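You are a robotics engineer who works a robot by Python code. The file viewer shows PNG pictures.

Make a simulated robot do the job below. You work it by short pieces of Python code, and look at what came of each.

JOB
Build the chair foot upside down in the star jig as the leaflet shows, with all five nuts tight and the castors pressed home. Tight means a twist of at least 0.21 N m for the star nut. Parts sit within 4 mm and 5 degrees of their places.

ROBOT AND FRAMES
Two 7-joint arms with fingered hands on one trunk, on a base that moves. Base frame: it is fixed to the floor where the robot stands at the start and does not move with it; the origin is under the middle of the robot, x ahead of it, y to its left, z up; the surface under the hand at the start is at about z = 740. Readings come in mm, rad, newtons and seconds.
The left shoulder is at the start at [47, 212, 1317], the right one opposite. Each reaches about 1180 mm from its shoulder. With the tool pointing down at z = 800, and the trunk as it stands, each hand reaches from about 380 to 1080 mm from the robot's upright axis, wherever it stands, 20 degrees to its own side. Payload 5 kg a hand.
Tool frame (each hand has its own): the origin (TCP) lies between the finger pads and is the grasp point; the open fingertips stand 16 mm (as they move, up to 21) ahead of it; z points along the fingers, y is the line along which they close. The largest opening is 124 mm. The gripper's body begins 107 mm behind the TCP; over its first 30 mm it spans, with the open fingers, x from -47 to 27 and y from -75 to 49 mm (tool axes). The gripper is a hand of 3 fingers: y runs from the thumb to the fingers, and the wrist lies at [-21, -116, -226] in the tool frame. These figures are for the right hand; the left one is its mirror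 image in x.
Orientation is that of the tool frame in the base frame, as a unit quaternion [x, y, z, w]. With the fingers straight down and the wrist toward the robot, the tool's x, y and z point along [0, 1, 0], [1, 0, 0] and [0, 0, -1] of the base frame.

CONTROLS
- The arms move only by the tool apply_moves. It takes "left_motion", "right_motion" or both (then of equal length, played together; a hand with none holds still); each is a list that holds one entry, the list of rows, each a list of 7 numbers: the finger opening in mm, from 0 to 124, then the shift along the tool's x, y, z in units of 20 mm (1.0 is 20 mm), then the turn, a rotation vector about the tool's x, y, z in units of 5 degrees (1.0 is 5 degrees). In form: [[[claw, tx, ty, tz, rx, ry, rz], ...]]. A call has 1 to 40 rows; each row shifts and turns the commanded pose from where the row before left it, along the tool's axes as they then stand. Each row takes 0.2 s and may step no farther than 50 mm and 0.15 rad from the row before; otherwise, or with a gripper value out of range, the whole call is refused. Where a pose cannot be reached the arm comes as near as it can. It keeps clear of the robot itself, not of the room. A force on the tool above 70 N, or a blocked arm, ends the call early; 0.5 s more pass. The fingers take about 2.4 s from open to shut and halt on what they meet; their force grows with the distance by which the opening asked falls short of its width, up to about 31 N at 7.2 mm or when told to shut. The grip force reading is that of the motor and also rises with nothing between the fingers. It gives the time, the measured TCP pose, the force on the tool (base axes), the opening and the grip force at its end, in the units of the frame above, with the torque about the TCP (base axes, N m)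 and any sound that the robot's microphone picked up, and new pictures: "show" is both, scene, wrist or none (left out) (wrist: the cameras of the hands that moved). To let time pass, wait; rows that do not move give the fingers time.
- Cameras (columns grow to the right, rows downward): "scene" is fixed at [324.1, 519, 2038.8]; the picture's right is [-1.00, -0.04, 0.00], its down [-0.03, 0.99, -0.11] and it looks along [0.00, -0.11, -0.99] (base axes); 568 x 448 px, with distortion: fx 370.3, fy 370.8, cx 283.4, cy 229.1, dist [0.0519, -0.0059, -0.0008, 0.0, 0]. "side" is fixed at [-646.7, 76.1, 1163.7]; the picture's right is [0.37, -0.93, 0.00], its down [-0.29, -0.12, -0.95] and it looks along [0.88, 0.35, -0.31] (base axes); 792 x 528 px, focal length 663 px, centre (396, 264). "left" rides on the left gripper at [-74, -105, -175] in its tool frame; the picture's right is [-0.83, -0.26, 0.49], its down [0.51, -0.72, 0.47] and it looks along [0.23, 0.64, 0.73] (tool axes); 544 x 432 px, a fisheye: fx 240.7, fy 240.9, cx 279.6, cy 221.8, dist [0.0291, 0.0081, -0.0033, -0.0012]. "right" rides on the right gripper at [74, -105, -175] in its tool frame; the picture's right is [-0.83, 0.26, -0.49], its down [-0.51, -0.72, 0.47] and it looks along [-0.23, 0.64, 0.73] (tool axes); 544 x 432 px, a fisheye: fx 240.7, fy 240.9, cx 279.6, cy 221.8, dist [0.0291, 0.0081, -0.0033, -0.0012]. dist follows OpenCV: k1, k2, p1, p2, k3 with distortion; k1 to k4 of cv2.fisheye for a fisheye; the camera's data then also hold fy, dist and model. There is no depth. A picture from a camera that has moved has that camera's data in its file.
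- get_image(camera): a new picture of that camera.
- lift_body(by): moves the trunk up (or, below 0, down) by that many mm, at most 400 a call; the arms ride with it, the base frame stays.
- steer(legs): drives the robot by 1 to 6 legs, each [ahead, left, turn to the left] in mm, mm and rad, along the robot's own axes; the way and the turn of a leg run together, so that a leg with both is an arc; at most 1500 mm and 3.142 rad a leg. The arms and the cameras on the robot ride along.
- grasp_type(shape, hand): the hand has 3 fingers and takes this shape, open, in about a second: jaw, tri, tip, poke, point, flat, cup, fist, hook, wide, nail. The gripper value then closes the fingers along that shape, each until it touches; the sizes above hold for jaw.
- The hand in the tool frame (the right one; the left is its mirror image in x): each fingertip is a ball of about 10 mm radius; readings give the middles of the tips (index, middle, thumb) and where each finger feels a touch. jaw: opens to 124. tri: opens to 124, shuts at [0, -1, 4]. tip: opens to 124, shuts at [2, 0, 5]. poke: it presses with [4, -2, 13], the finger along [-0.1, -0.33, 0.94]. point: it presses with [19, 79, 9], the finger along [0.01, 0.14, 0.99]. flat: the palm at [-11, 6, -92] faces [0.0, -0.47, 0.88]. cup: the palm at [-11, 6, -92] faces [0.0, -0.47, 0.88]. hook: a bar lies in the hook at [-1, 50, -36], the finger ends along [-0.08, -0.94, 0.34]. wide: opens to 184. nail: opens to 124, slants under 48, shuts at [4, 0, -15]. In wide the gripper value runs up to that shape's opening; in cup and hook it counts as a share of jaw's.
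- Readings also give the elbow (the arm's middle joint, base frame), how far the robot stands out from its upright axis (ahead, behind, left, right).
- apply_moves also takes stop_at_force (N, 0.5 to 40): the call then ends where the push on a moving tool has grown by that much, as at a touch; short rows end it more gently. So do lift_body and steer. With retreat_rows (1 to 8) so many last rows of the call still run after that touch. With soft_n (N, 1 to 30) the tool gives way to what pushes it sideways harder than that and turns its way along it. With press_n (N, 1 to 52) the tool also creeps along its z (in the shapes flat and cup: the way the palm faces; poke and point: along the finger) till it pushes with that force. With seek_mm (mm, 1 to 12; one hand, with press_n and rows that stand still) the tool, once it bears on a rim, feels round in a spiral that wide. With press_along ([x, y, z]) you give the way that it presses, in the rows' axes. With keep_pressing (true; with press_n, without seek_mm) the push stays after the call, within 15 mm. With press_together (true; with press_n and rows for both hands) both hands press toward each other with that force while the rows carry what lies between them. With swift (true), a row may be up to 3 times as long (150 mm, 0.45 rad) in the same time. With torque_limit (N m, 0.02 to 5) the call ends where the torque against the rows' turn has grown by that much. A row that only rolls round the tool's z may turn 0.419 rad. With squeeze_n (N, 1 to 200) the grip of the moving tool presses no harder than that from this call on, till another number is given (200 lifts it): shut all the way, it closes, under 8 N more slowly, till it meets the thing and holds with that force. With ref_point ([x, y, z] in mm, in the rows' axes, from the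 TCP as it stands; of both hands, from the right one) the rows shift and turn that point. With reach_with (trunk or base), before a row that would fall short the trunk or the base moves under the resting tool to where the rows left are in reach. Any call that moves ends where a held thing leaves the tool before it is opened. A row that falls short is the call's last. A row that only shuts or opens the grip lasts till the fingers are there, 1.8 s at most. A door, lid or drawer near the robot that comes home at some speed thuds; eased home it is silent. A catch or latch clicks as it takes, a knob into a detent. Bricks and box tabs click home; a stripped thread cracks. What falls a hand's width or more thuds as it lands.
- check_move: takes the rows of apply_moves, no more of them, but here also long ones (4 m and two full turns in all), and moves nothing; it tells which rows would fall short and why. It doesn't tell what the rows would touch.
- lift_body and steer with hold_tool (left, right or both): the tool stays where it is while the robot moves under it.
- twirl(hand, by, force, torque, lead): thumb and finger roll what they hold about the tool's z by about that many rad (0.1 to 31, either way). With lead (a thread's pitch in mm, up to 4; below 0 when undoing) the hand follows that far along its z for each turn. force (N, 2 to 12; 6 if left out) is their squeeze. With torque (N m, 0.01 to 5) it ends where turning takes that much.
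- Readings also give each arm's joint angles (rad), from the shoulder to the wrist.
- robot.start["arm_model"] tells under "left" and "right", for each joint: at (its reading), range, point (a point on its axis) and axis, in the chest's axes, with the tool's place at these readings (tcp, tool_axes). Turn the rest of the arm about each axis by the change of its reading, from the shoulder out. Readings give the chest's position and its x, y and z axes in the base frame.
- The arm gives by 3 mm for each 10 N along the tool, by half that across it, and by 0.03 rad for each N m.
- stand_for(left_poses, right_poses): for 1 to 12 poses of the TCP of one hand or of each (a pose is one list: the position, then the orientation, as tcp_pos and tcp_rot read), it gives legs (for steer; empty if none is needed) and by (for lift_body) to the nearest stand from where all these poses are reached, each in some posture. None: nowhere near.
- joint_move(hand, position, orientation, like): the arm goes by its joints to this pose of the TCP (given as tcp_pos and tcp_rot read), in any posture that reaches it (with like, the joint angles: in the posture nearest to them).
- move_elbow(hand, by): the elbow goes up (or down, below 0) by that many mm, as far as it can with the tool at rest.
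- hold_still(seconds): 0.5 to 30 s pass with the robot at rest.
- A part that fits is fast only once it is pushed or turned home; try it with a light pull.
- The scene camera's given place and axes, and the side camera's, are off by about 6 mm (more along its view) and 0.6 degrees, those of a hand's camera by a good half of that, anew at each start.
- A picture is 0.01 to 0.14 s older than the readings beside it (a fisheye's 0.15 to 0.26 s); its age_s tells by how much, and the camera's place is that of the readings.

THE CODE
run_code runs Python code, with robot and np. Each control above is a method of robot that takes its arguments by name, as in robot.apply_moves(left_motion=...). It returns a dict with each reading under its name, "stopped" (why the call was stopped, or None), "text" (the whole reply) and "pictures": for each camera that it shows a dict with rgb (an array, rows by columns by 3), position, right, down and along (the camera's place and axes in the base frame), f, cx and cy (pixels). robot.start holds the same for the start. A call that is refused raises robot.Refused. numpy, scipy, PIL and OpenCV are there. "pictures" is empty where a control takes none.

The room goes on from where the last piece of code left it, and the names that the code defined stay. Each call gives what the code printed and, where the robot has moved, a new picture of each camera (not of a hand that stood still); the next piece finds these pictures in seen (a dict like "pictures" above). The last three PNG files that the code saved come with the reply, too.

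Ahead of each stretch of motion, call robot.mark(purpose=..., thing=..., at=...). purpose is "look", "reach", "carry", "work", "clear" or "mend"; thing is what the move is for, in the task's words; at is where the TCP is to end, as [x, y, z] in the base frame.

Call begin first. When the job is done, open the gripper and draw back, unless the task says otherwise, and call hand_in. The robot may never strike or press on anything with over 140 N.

Request:
begin()

```text
The code runs in /workdir/runs/start0.
t: 0.0
left_tcp_pos: [58.4, 732.1, 1058.0]
left_tcp_rot: [0.708, 0.707, 0.0, 0.0]
left_wrist_force: [0.4, 0.2, 0.1]
left_torque: [0.0, 0.02, 0.0]
left_finger_gap: 123.6
left_grip_force: 0.1
left_shape: jaw
left_fingertips: [[-9.1, 71.8, 3.6], [16.1, 71.5, 5.4], [-0.6, -72.0, 1.9]]
left_joint angles: [-0.728, 0.422, 1.618, 2.016, 1.677, -1.511, -0.703]
left_elbow: [-319.6, 440.2, 1113.1]
right_tcp_pos: [768.2, 40.6, 1035.2]
right_tcp_rot: [0.707, 0.707, 0.0, 0.001]
right_wrist_force: [-0.1, -0.4, -0.4]
right_torque: [0.03, 0.01, 0.01]
right_finger_gap: 123.5
right_grip_force: 0.1
right_shape: jaw
right_fingertips: [[8.8, 70.9, 3.8], [-16.2, 71.8, 4.3], [0.4, -72.0, 1.5]]
right_joint angles: [1.164, 0.168, -0.705, 1.737, 0.253, -1.768, 0.735]
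right_elbow: [418.2, -268.4, 1019.7]
trunk travel left (down, up): [-504.0, 60.0]
robot x, y, heading: [3.0, 2.5, -0.003]
stands out: [863.0, 418.0, 809.0, 350.0]
chest position: [28.3, 0.3, 1324.8]
chest axes: [[0.9457, 0.0, -0.325], [0.0, 1.0, 0.0], [0.325, 0.0, 0.9457]]
at 0 s; pictures: scene, right, left, side
```

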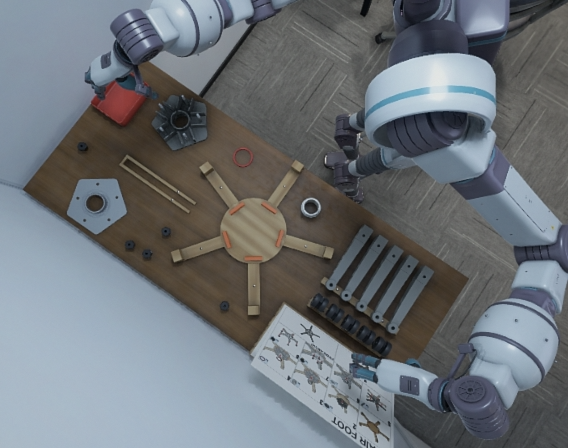

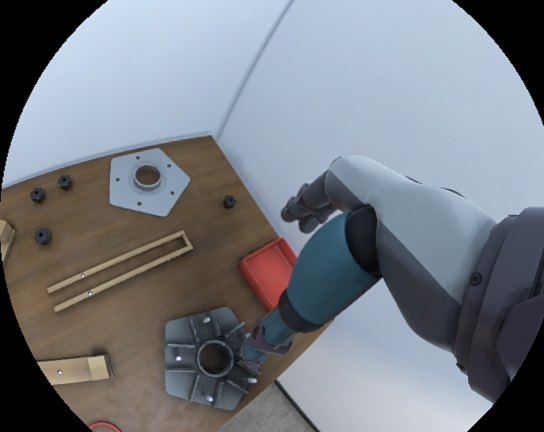

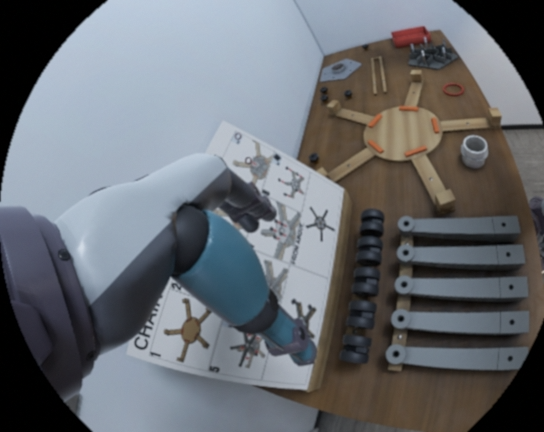

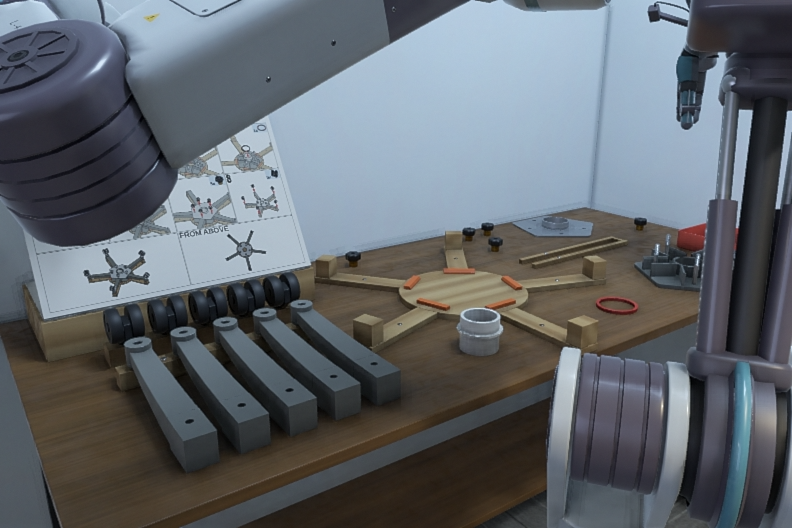

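```python
import cv2, numpy as np
from PIL import Image
print(robot.start.keys())
P=robot.start['pictures']
for k,v in P.items():
    print(k,{a:b for a,b in v.items() if a!='rgb'})
def save(img,name,s=2,box=None):
    if box: img=img[box[1]:box[3],box[0]:box[2]]
    im=cv2.resize(img,None,fx=s,fy=s,interpolation=cv2.INTER_CUBIC)
    Image.fromarray(im).save(name)
save(P['scene']['rgb'],'scene.png',3)
save(P['left']['rgb'],'left.png',3)
save(P['side']['rgb'],'side.png',2)
print(robot.start['arm_model'])
```

```text
dict_keys(['stopped', 'text', 't', 'left_tcp_pos', 'left_tcp_rot', 'left_wrist_force', 'left_torque', 'left_finger_gap', 'left_grip_force', 'left_shape', 'left_fingertips', 'left_joint angles', 'left_elbow', 'right_tcp_pos', 'right_tcp_rot', 'right_wrist_force', 'right_torque', 'right_finger_gap', 'right_grip_force', 'right_shape', 'right_fingertips', 'right_joint angles', 'right_elbow', 'trunk travel left (down, up)', 'robot x, y, heading', 'stands out', 'chest position', 'chest axes', 'pictures', 'arm_model'])
scene {'position': array([ 324.1,  519. , 2038.8]), 'right': array([-0.9994, -0.035 ,  0.    ]), 'down': array([-0.0348,  0.9933, -0.1102]), 'along': array([ 0.0039, -0.1101, -0.9939]), 'f': 370.3, 'cx': 283.4, 'cy': 229.1, 'fy': 370.8, 'dist': array([ 0.0519, -0.0059, -0.0008,  0.    ,  0.    ]), 'model': 'radial', 'age_s': 0.074}
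right {'position': array([ 662.2,  112. , 1209.3]), 'right': array([ 0.2607, -0.8297,  0.4935]), 'down': array([-0.7214, -0.5072, -0.4715]), 'along': array([ 0.6415, -0.2331, -0.7309]), 'f': 240.7, 'cx': 279.6, 'cy': 221.8, 'fy': 240.9, 'dist': array([ 0.0291,  0.0081, -0.0033, -0.0012]), 'model': 'fisheye', 'age_s': 0.212}
left {'position': array([ -46.3,  658.5, 1231.6]), 'right': array([-0.262 , -0.8307, -0.4911]), 'down': array([-0.7213,  0.5067, -0.4723]), 'along': array([ 0.6412,  0.2305, -0.7319]), 'f': 240.7, 'cx': 279.6, 'cy': 221.8, 'fy': 240.9, 'dist': array([ 0.0291,  0.0081, -0.0033, -0.0012]), 'model': 'fisheye', 'age_s': 0.223}
side {'position': array([-646.7,   76.1, 1163.7]), 'right': array([ 0.3691, -0.9294,  0.    ]), 'down': array([-0.2905, -0.1154, -0.9499]), 'along': array([ 0.8828,  0.3506, -0.3126]), 'f': 662.7, 'cx': 396.0, 'cy': 264.0, 'age_s': 0.091}
{'left': {'at': [-0.72745, 0.4222, 1.61844, 2.01568, 1.67761, -1.51198, -0.70354], 'range': [[-1.15192, 2.96706], [-0.40143, 2.56563], [-2.56563, 2.56563], [0.03491, 2.51327], [-2.86234, 2.86234], [-2.00713, 2.00713], [-3.00197, 3.00197]], 'point': [[20.0, 127.9, 0.0], [20.0, 211.7, 0.0], [-67.1, 270.5, -97.8], [-261.7, 440.4, -313.8], [-210.7, 559.1, -246.2], [-68.1, 753.2, -66.8], [-22.6, 753.2, -97.5]], 'axis': [[0.0, -1.0, 0.0], [0.7469, 0.0, -0.665], [0.6066, -0.4097, 0.6813], [0.759, 0.0435, -0.6497], [-0.4746, -0.6462, -0.5977], [0.3624, -0.7623, 0.5363], [-0.8287, -0.0001, 0.5598]], 'slides': [False, False, False, False, False, False, False], 'tcp': [114.6, 731.8, -242.4], 'tool_axes': [[-0.0003, 1.0, -0.0004], [0.9457, 0.0004, 0.3249], [0.3249, -0.0002, -0.9457]]}, 'right': {'at': [1.16483, 0.16738, -0.70459, 1.73643, 0.25325, -1.76784, 0.73478], 'range': [[-1.15192, 2.96706], [-0.40143, 2.56563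], [-2.56563, 2.56563], [0.03491, 2.51327], [-2.86234, 2.86234], [-2.00713, 2.00713], [-3.00197, 3.00197]], 'point': [[20.0, -128.0, 0.0], [20.0, -211.7, 0.0], [150.0, -235.6, -55.9], [467.7, -268.5, -162.7], [536.8, -177.7, -71.9], [610.5, 19.7, 142.1], [656.0, 19.7, 111.3]], 'axis': [[0.0, -1.0, 0.0], [-0.3949, 0.0, -0.9187], [0.9059, -0.1666, -0.3894], [0.1392, -0.7512, 0.6452], [0.2452, 0.6574, 0.7125], [0.3752, -0.742, 0.5556], [0.8287, -0.0001, -0.5598]], 'slides': [False, False, False, False, False, False, False], 'tcp': [793.2, 41.0, -33.6], 'tool_axes': [[0.0001, 1.0, 0.0], [0.9457, -0.0001, 0.3249], [0.3249, -0.0001, -0.9457]]}}
at 0 s; pictures: scene.png, left.png, side.png
```

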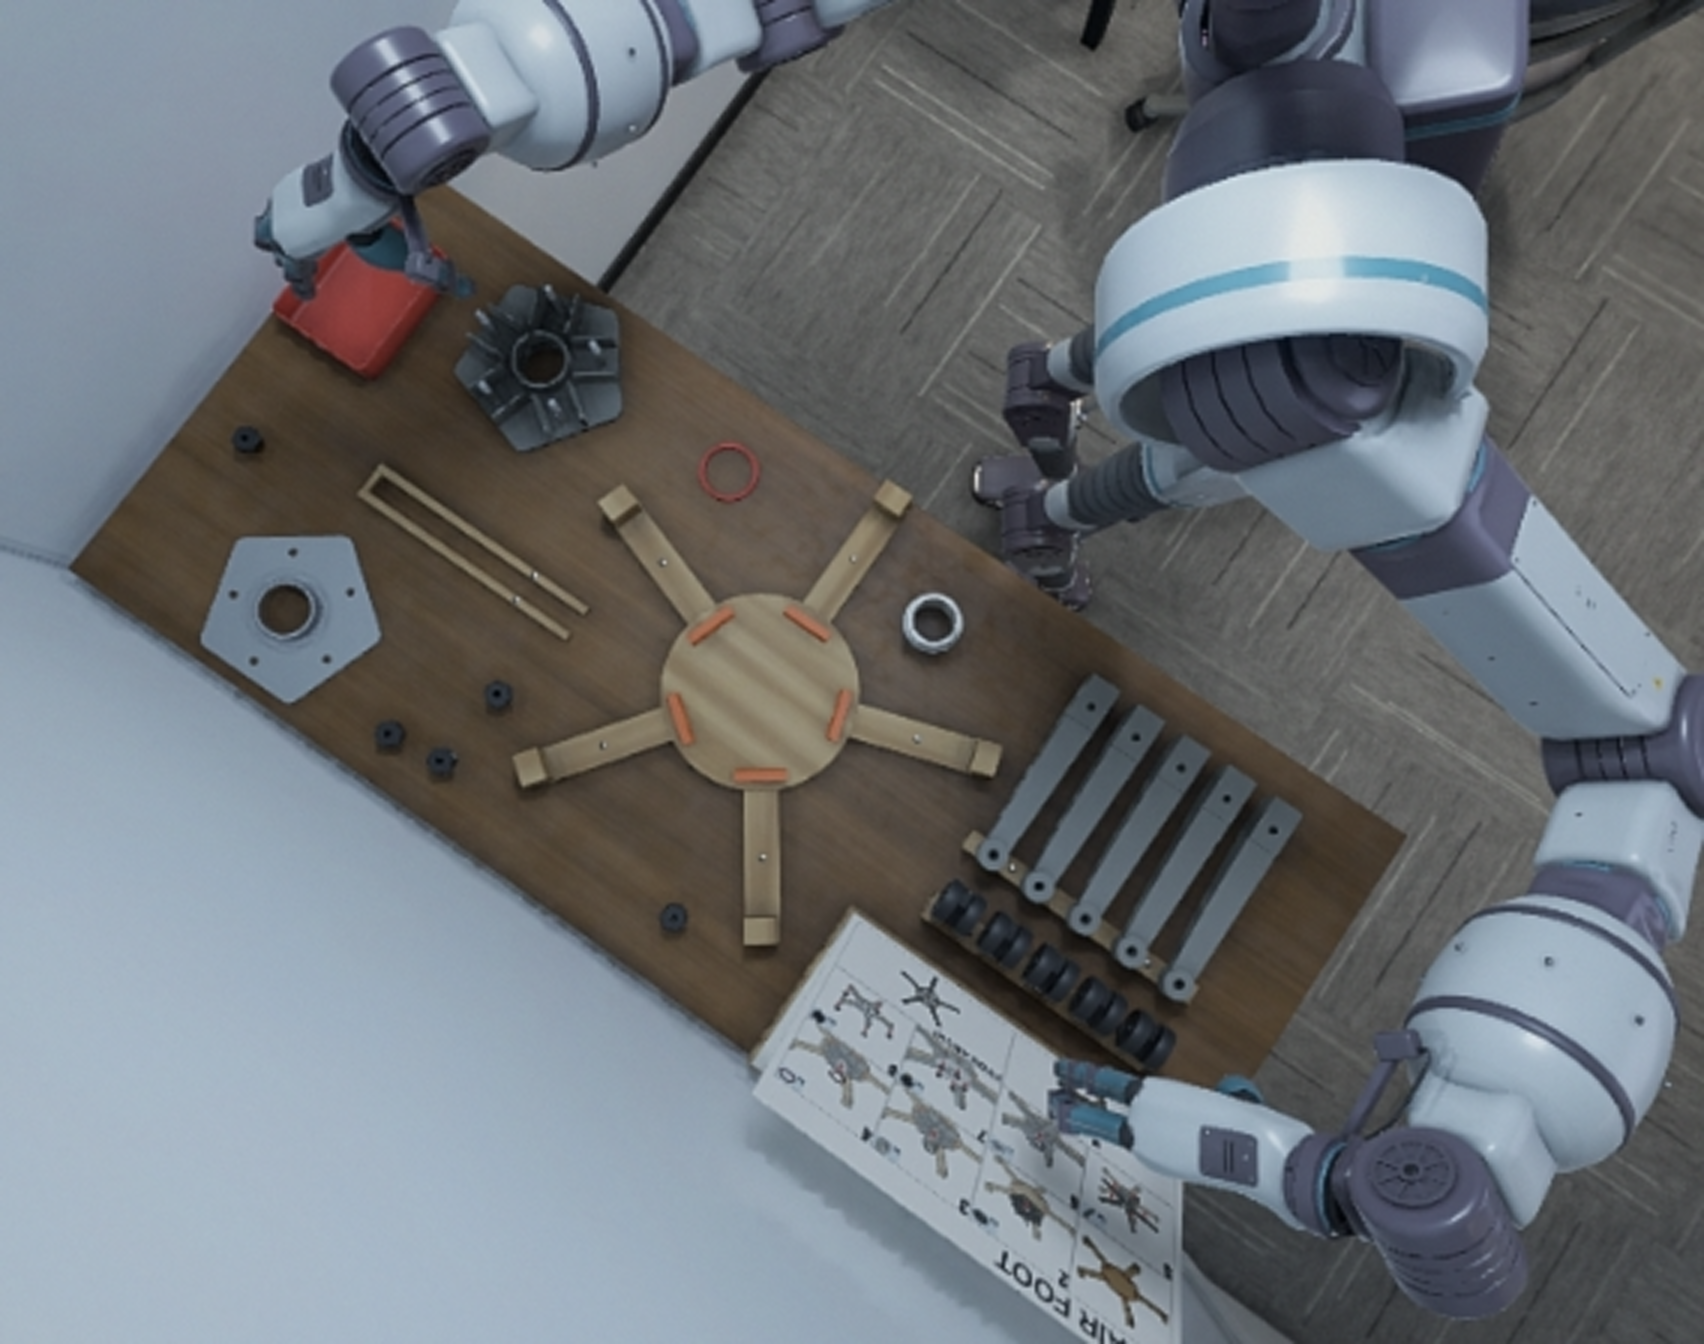

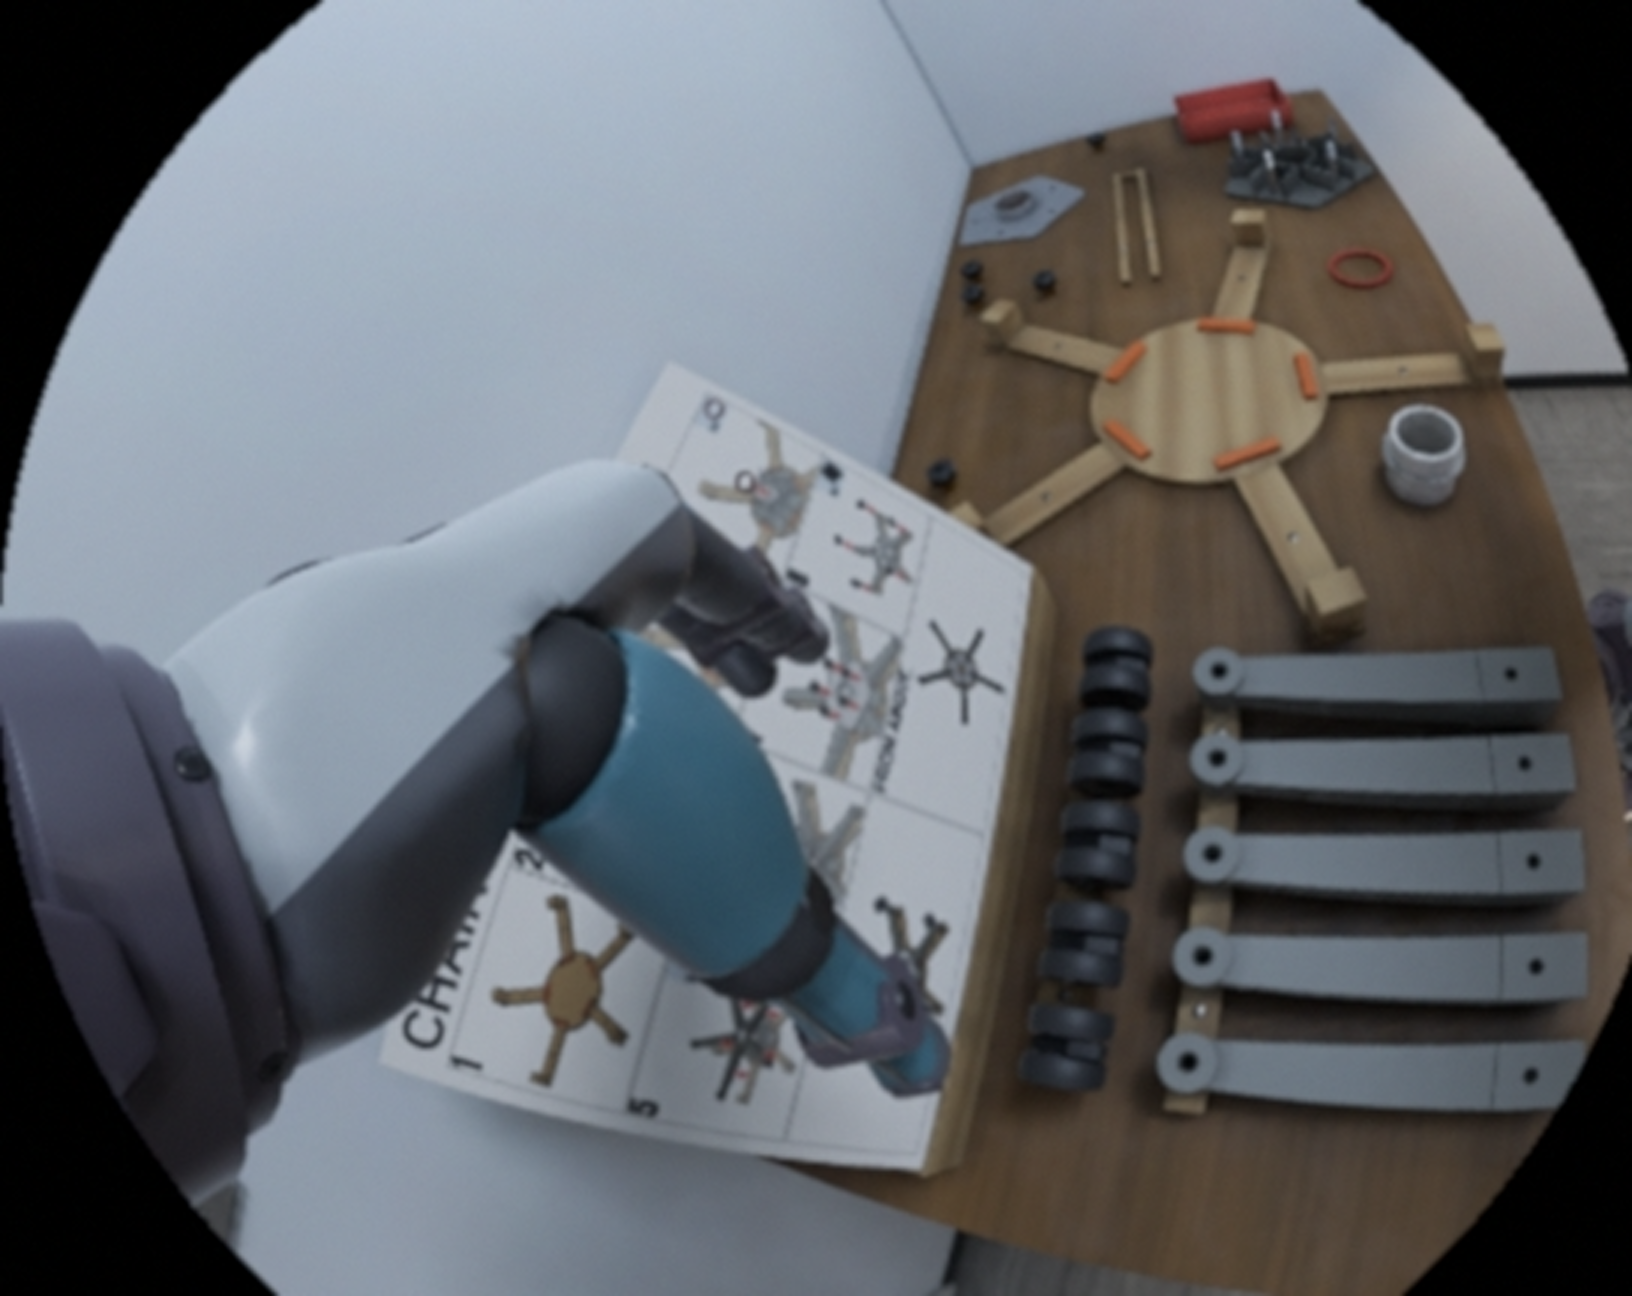

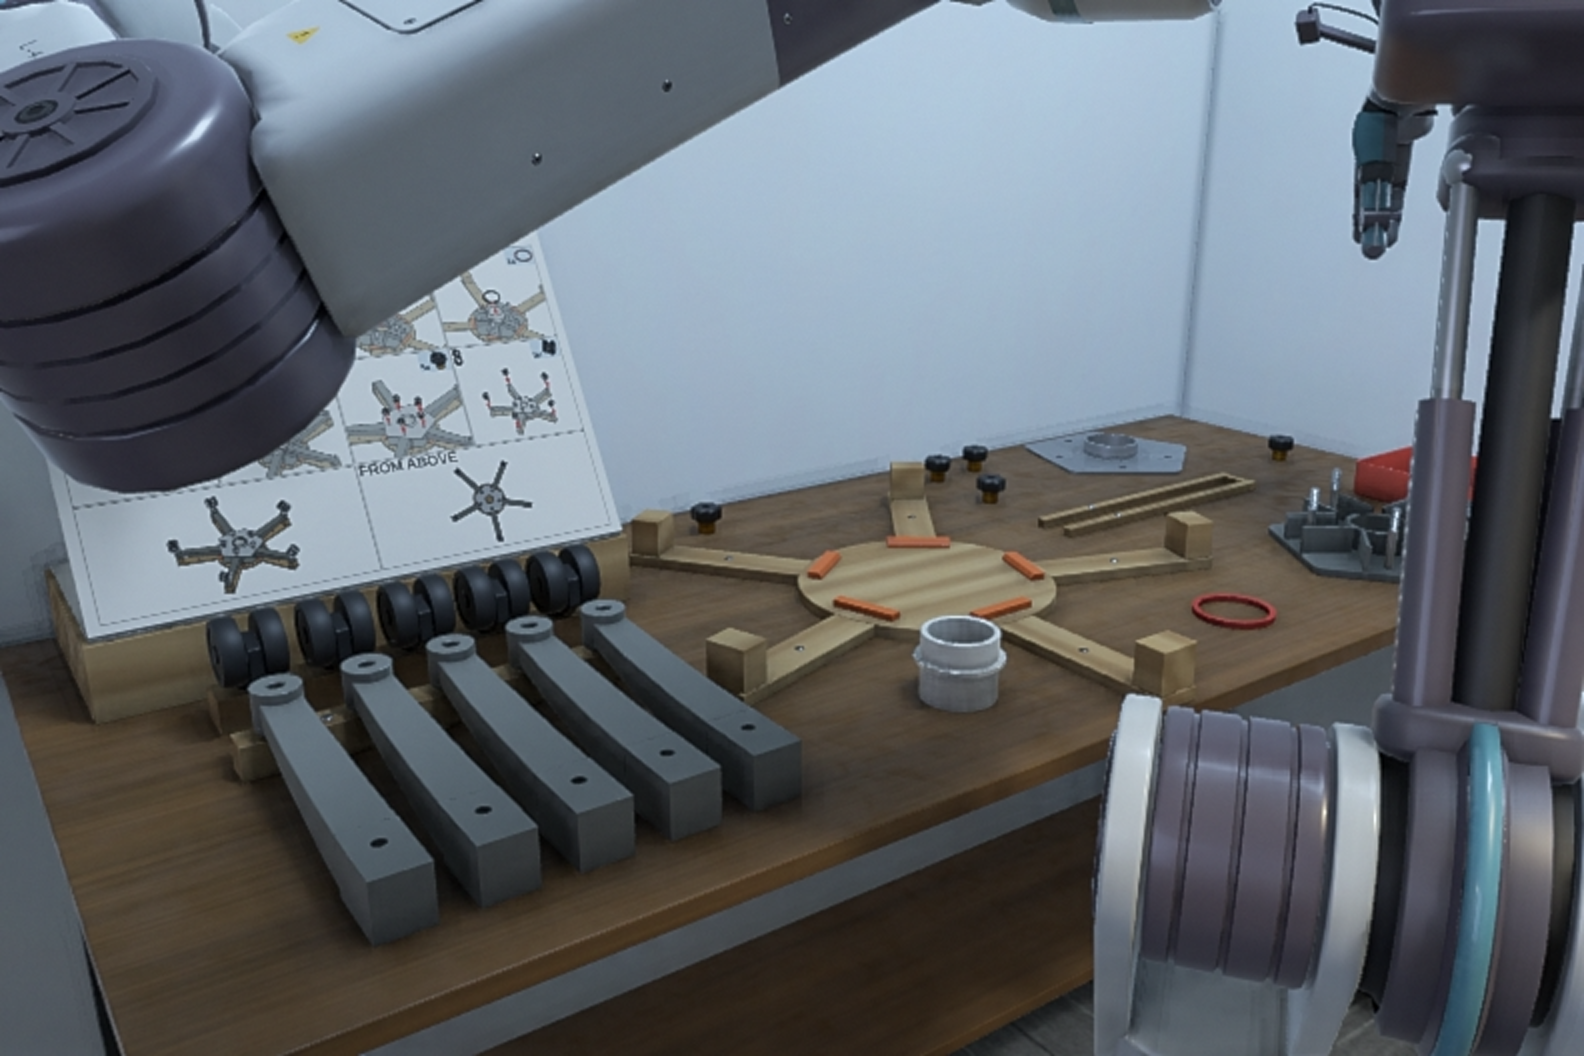

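```python
import time
def grab(cam,n=6):
    acc=None
    for i in range(n):
        r=robot.get_image(camera=cam)
        p=r['pictures'][cam] if 'pictures' in r else r
        a=p['rgb'].astype(np.float32)
        acc=a if acc is None else acc+a
    p=dict(p); p['rgb']=np.clip(acc/n+0.5,0,255).astype(np.uint8); p['f32']=acc/n
    return p
r=robot.get_image(camera='scene'); print(r.keys()); print(r.get('text'))
S0={c:grab(c,8) for c in ['scene','side','left','right']}
src=np.float32([[1107/3+30,1344/3+10],[753/3,1092/3],[855/3,912/3],[1180/3+5,1145/3]])
save(S0['scene']['rgb'][::-1,::-1].copy(),'a.png',8,(568-410,0,568-240,160))
save(S0['side']['rgb'],'b.png',5,(20,100,330,340))
save(np.rot90(S0['left']['rgb'][100:410,110:370],-1).copy(),'c.png',5)
```

```text
dict_keys(['stopped', 'text', 'taken', 'pictures'])
taken
at 0 s; pictures: a.png, b.png, c.png
```

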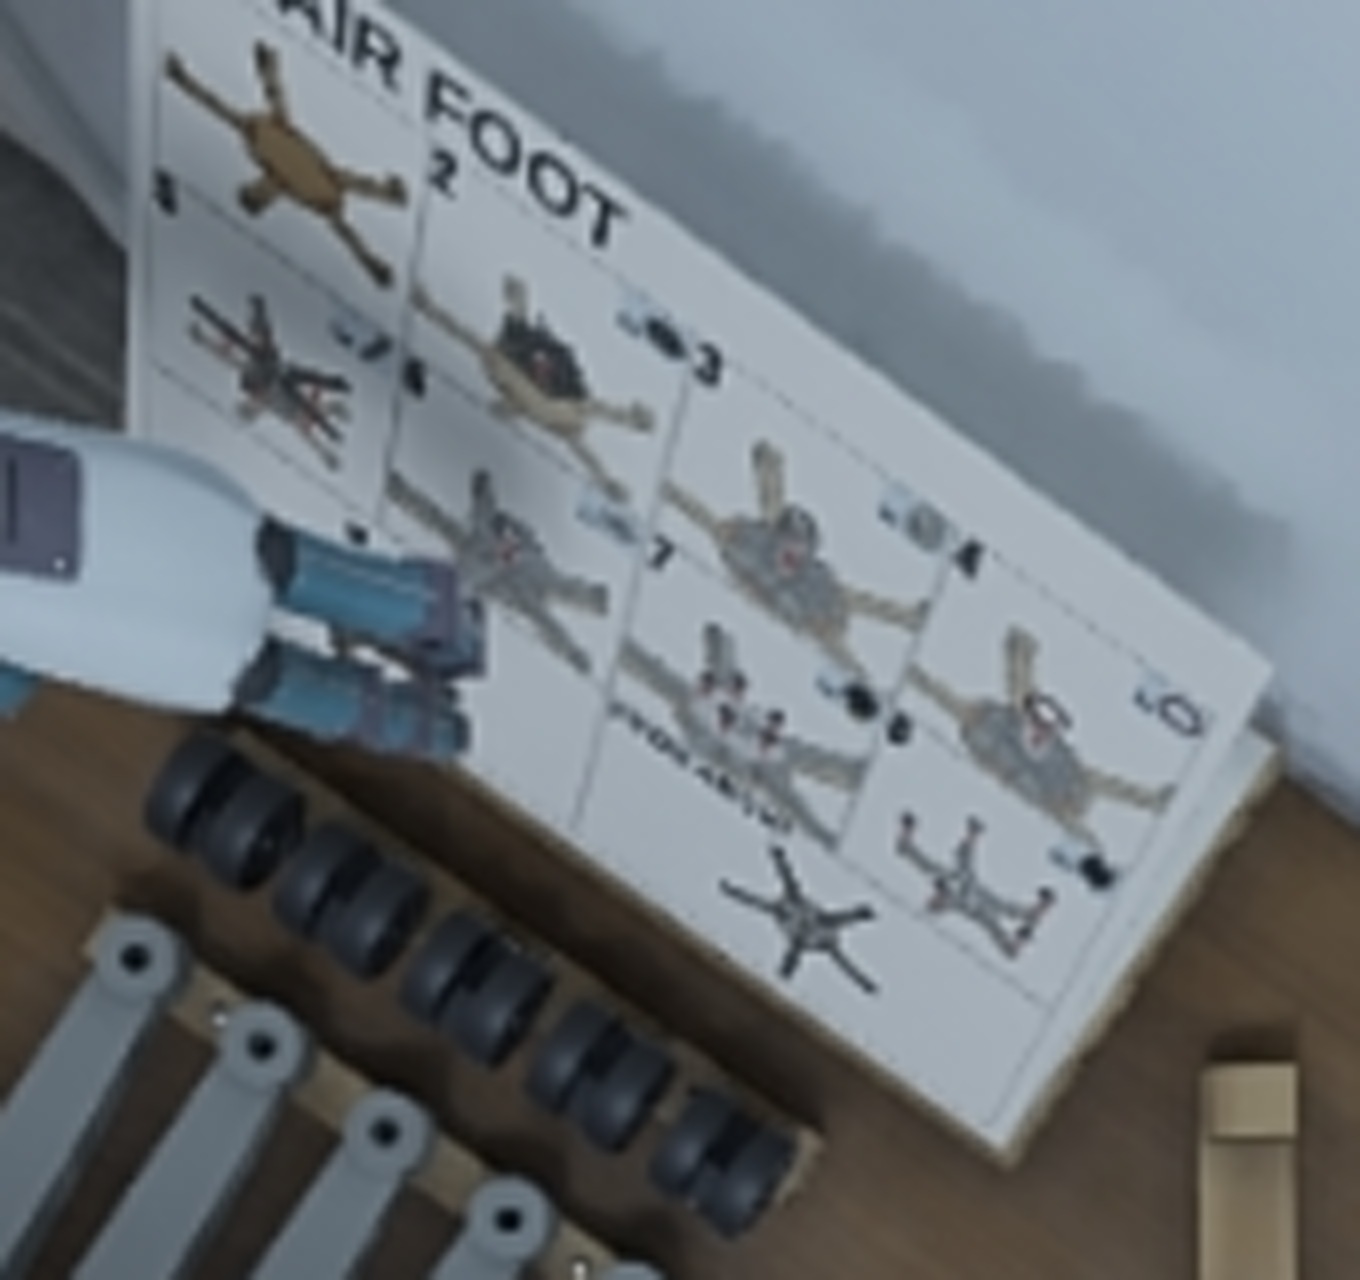

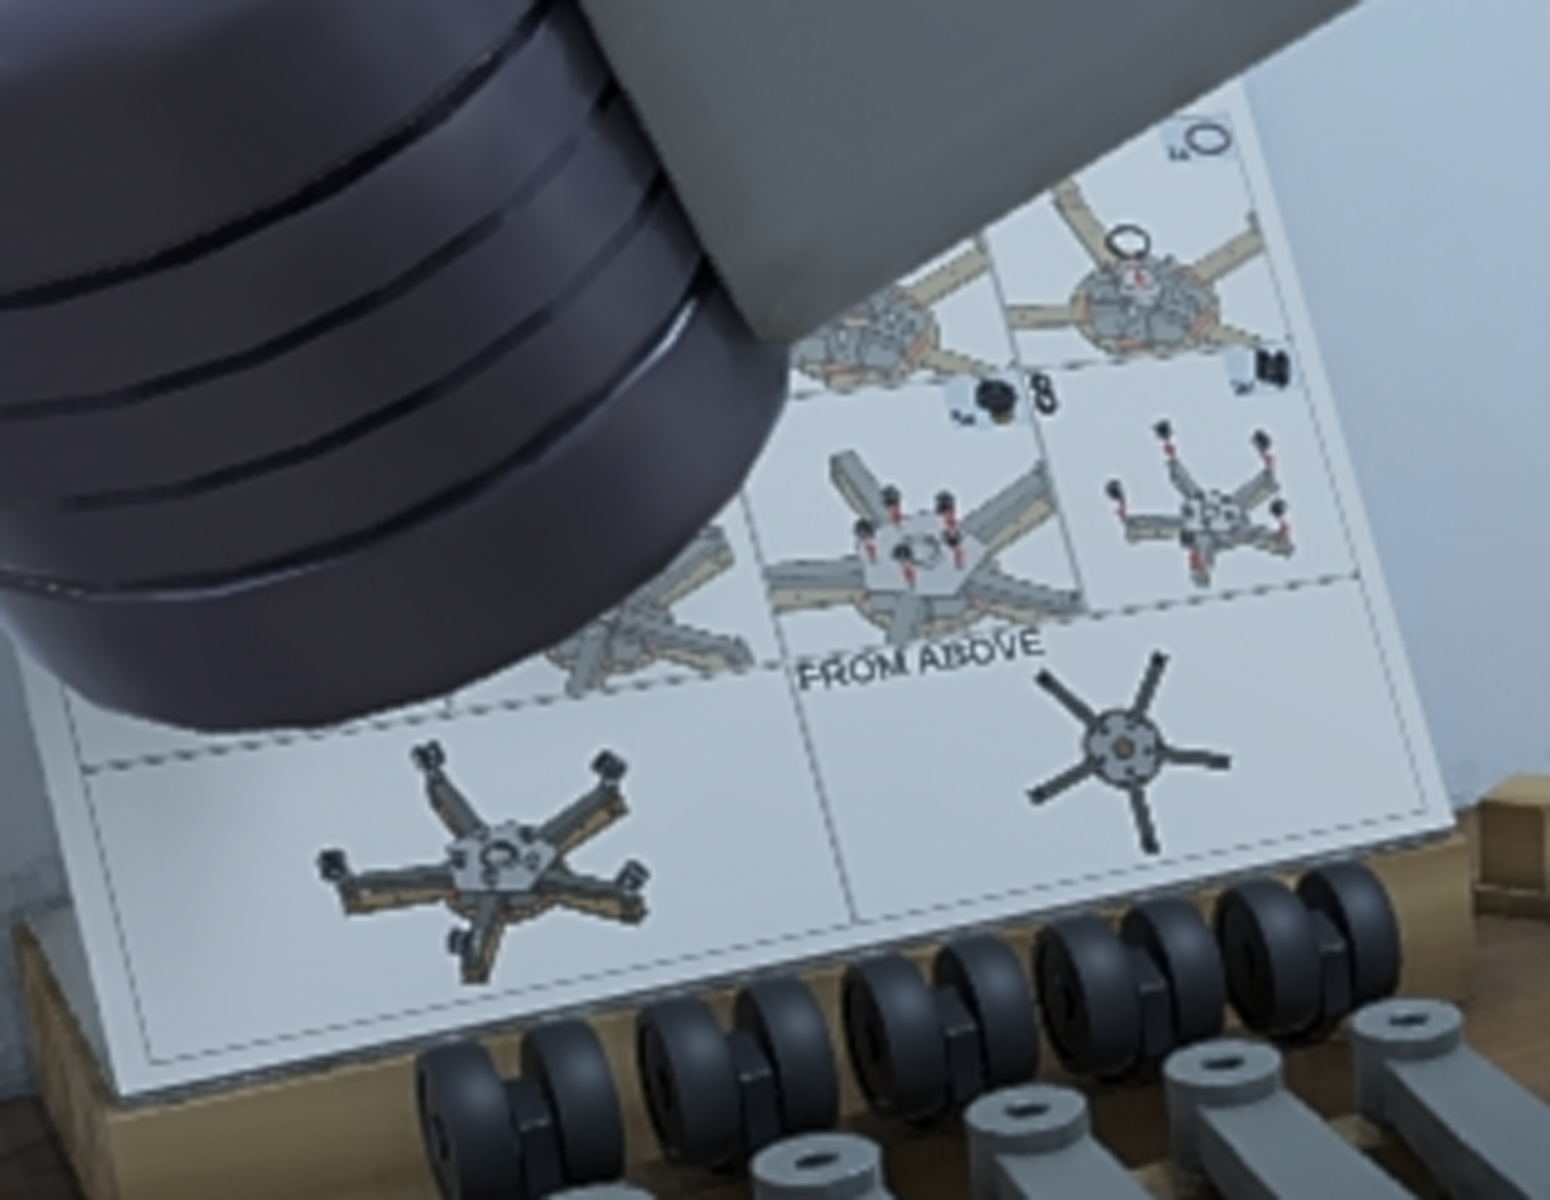

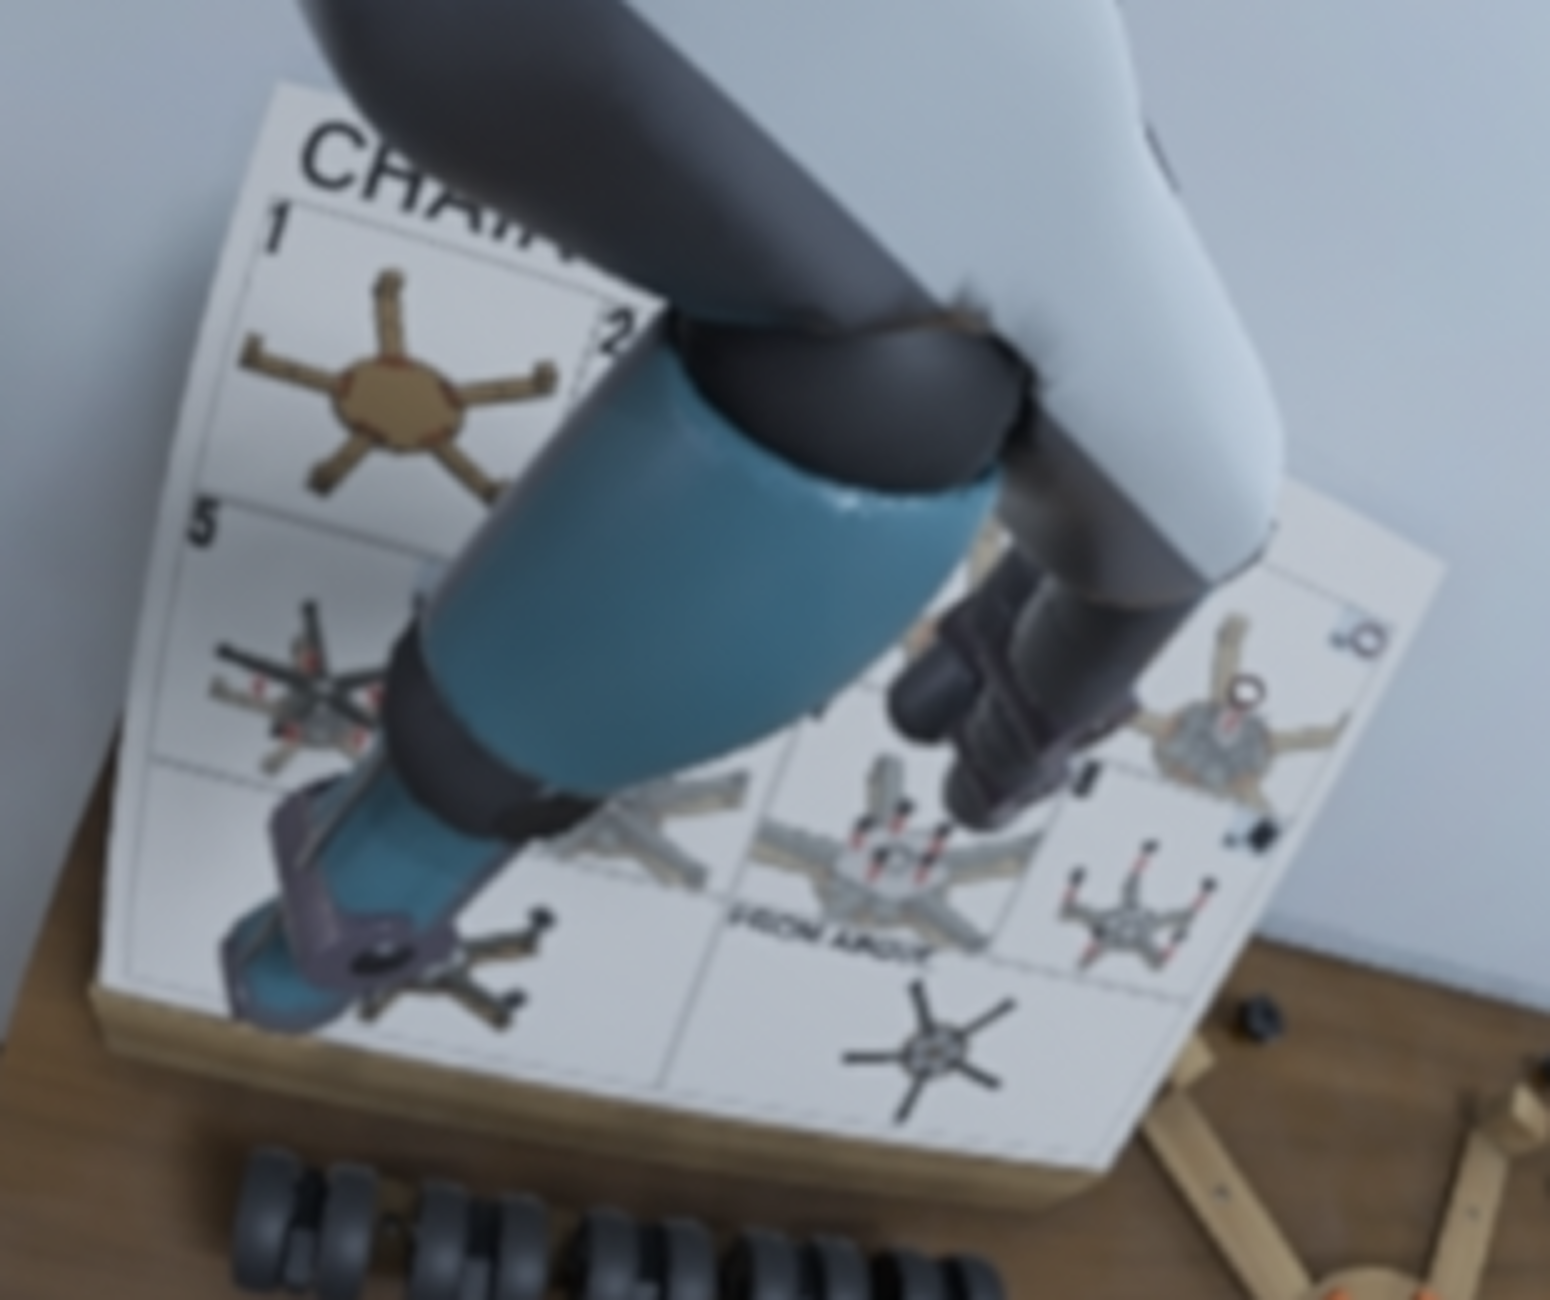

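```python
lib = r'''
import cv2, numpy as np
from PIL import Image
from scipy.spatial.transform import Rotation as Rot
from scipy.optimize import least_squares
np.set_printoptions(precision=2,suppress=True,linewidth=160)
def camR(c):
    R=np.array([c['right'],c['down'],c['along']],float).T
    u,s,vt=np.linalg.svd(R); return u@vt
def proj(c,P):
    P=np.asarray(P,float); sh=P.shape[:-1]; P=P.reshape(-1,3)
    q=(P-c['position'])@camR(c)
    fx=c['f']; fy=c.get('fy',fx); m=c.get('model')
    if m=='fisheye':
        r=np.hypot(q[:,0],q[:,1])+1e-12; th=np.arctan2(r,q[:,2]); k=c['dist']
        td=th*(1+k[0]*th**2+k[1]*th**4+k[2]*th**6+k[3]*th**8)
        td=np.where(th>1.6,5,td)
        x=q[:,0]/r*td; y=q[:,1]/r*td
    else:
        x=q[:,0]/q[:,2]; y=q[:,1]/q[:,2]
        if m=='radial':
            k1,k2,p1,p2,k3=c['dist']; r2=x*x+y*y; g=1+k1*r2+k2*r2**2+k3*r2**3
            x,y=x*g+2*p1*x*y+p2*(r2+2*x*x), y*g+p1*(r2+2*y*y)+2*p2*x*y
    return np.stack([fx*x+c['cx'],fy*y+c['cy']],-1).reshape(sh+(2,))
def ray(c,uv):
    uv=np.asarray(uv,float); sh=uv.shape[:-1]; uv=uv.reshape(-1,2)
    fx=c['f']; fy=c.get('fy',fx); m=c.get('model')
    x=(uv[:,0]-c['cx'])/fx; y=(uv[:,1]-c['cy'])/fy
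    if m=='fisheye':
        td=np.hypot(x,y)+1e-12; th=td.copy(); k=c['dist']
        for i in range(20): th=td/(1+k[0]*th**2+k[1]*th**4+k[2]*th**6+k[3]*th**8)
        d=np.stack([x/td*np.sin(th),y/td*np.sin(th),np.cos(th)],-1)
    else:
        if m=='radial':
            k1,k2,p1,p2,k3=c['dist']; x0,y0=x.copy(),y.copy()
            for i in range(20):
                r2=x*x+y*y; g=1+k1*r2+k2*r2**2+k3*r2**3
                x,y=(x0-2*p1*x*y-p2*(r2+2*x*x))/g,(y0-p1*(r2+2*y*y)-2*p2*x*y)/g
        d=np.stack([x,y,np.ones_like(x)],-1); d/=np.linalg.norm(d,axis=1)[:,None]
    return (d@camR(c).T).reshape(sh+(3,))
def onz(c,uv,z):
    d=ray(c,uv); t=(z-c['position'][2])/d[...,2]
    return c['position']+d*t[...,None]
def tri(obs):
    A=np.zeros((3,3)); b=np.zeros(3)
    for c,uv in obs:
        d=ray(c,uv); M=np.eye(3)-np.outer(d,d); A+=M; b+=M@c['position']
    p=np.linalg.solve(A,b)
    return p,[np.round(proj(c,p)-uv,1) for c,uv in obs]
def pixels(c):
    return c['f32'] if 'f32' in c else c['rgb'].astype(np.float32)
def tone(im,g):
    return (np.clip(im/255.,0,1)**g*255).astype(np.uint8)
def ortho(c,ctr,half,z,res=0.25,g=0.8,grid=20,marks=None):
    # picture right = +x, up = +y
    n=int(2*half/res); xs=ctr[0]-half+(np.arange(n)+.5)*res; ys=ctr[1]+half-(np.arange(n)+.5)*res
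    X,Y=np.meshgrid(xs,ys); uv=proj(c,np.stack([X,Y,np.full_like(X,z)],-1)).astype(np.float32)
    im=tone(cv2.remap(pixels(c),uv[...,0],uv[...,1],cv2.INTER_CUBIC),g).copy()
    if grid:
        for x in np.arange(np.ceil(xs[0]/grid)*grid,xs[-1],grid):
            u=int((x-xs[0])/res); cv2.line(im,(u,0),(u,8),(255,255,0),1); cv2.putText(im,'%d'%x,(u-12,22),0,0.4,(255,255,0),1)
            for y in np.arange(np.ceil(ys[-1]/grid)*grid,ys[0],grid):
                v=int((ys[0]-y)/res); cv2.circle(im,(u,v),1,(255,255,0),-1)
        for y in np.arange(np.ceil(ys[-1]/grid)*grid,ys[0],grid):
            v=int((ys[0]-y)/res); cv2.line(im,(0,v),(8,v),(255,255,0),1); cv2.putText(im,'%d'%y,(10,v+4),0,0.4,(255,255,0),1)
    if marks is not None:
        for p in marks:
            u=int((p[0]-xs[0])/res); v=int((ys[0]-p[1])/res); cv2.drawMarker(im,(u,v),(0,255,0),cv2.MARKER_CROSS,10,1)
    return im
def crop(c,box,s=6,g=0.8,tick=10,pts=None,lines=None,uvs=None):
    x0,y0,x1,y1=[int(v) for v in box]
    U,V=np.meshgrid(x0+np.arange((x1-x0)*s)/s,y0+np.arange((y1-y0)*s)/s)
    im=tone(cv2.remap(pixels(c),U.astype(np.float32),V.astype(np.float32),cv2.INTER_CUBIC),g).copy()
    if tick:
        for x in range(-(-x0//tick)*tick,x1,tick):
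            u=int((x-x0)*s); cv2.line(im,(u,0),(u,7),(255,255,0),1); cv2.putText(im,str(x),(u-11,19),0,0.38,(255,255,0),1)
        for y in range(-(-y0//tick)*tick,y1,tick):
            v=int((y-y0)*s); cv2.line(im,(0,v),(7,v),(255,255,0),1); cv2.putText(im,str(y),(9,v+4),0,0.38,(255,255,0),1)
    if pts is not None:
        for uv in proj(c,np.array(pts).reshape(-1,3)):
            cv2.drawMarker(im,(int(round((uv[0]-x0)*s)),int(round((uv[1]-y0)*s))),(0,255,0),cv2.MARKER_CROSS,9,1)
    if uvs is not None:
        for uv in uvs:
            cv2.drawMarker(im,(int(round((uv[0]-x0)*s)),int(round((uv[1]-y0)*s))),(255,0,255),cv2.MARKER_CROSS,9,1)
    if lines is not None:
        for L in lines:
            uv=(proj(c,np.array(L))-[x0,y0])*s
            cv2.polylines(im,[np.round(uv*8).astype(np.int32)],False,(0,255,0),1,cv2.LINE_AA,3)
    return im
def around(c,P,h=40,s=6,**k):
    uv=proj(c,P); return crop(c,(round(uv[0])-h,round(uv[1])-h,round(uv[0])+h,round(uv[1])+h),s,**k)
def put(name,*ims,cols=None):
    cols=cols or len(ims); rows=[]
    for i in range(0,len(ims),cols):
        r=ims[i:i+cols]; h=max(a.shape[0] for a in r)
        rows.append(np.hstack([np.pad(a,((0,h-a.shape[0]),(0,4),(0,0))) for a in r]))
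    w=max(a.shape[1] for a in rows)
    Image.fromarray(np.vstack([np.pad(a,((0,4),(0,w-a.shape[1]),(0,0))) for a in rows])).save(name)
def circ(p,r,n=48):
    a=np.linspace(0,2*np.pi,n+1); return np.array(p)+np.stack([r*np.cos(a),r*np.sin(a),0*a],-1)
def ud(a): return np.array([np.cos(np.radians(a)),np.sin(np.radians(a)),0.])
'''
open('lib.py','w').write(lib); exec(lib)
put('a.png',ortho(S0['scene'],(430,400),720,740,res=0.9,grid=100))
put('b.png',crop(S0['right'],(140,285,290,425),9,g=0.6))
put('c.png',crop(S0['side'],(430,280,530,370),8),crop(S0['side'],(620,200,730,310),7,g=0.6))
```

```text
at 0 s; pictures: a.png, b.png, c.png
```

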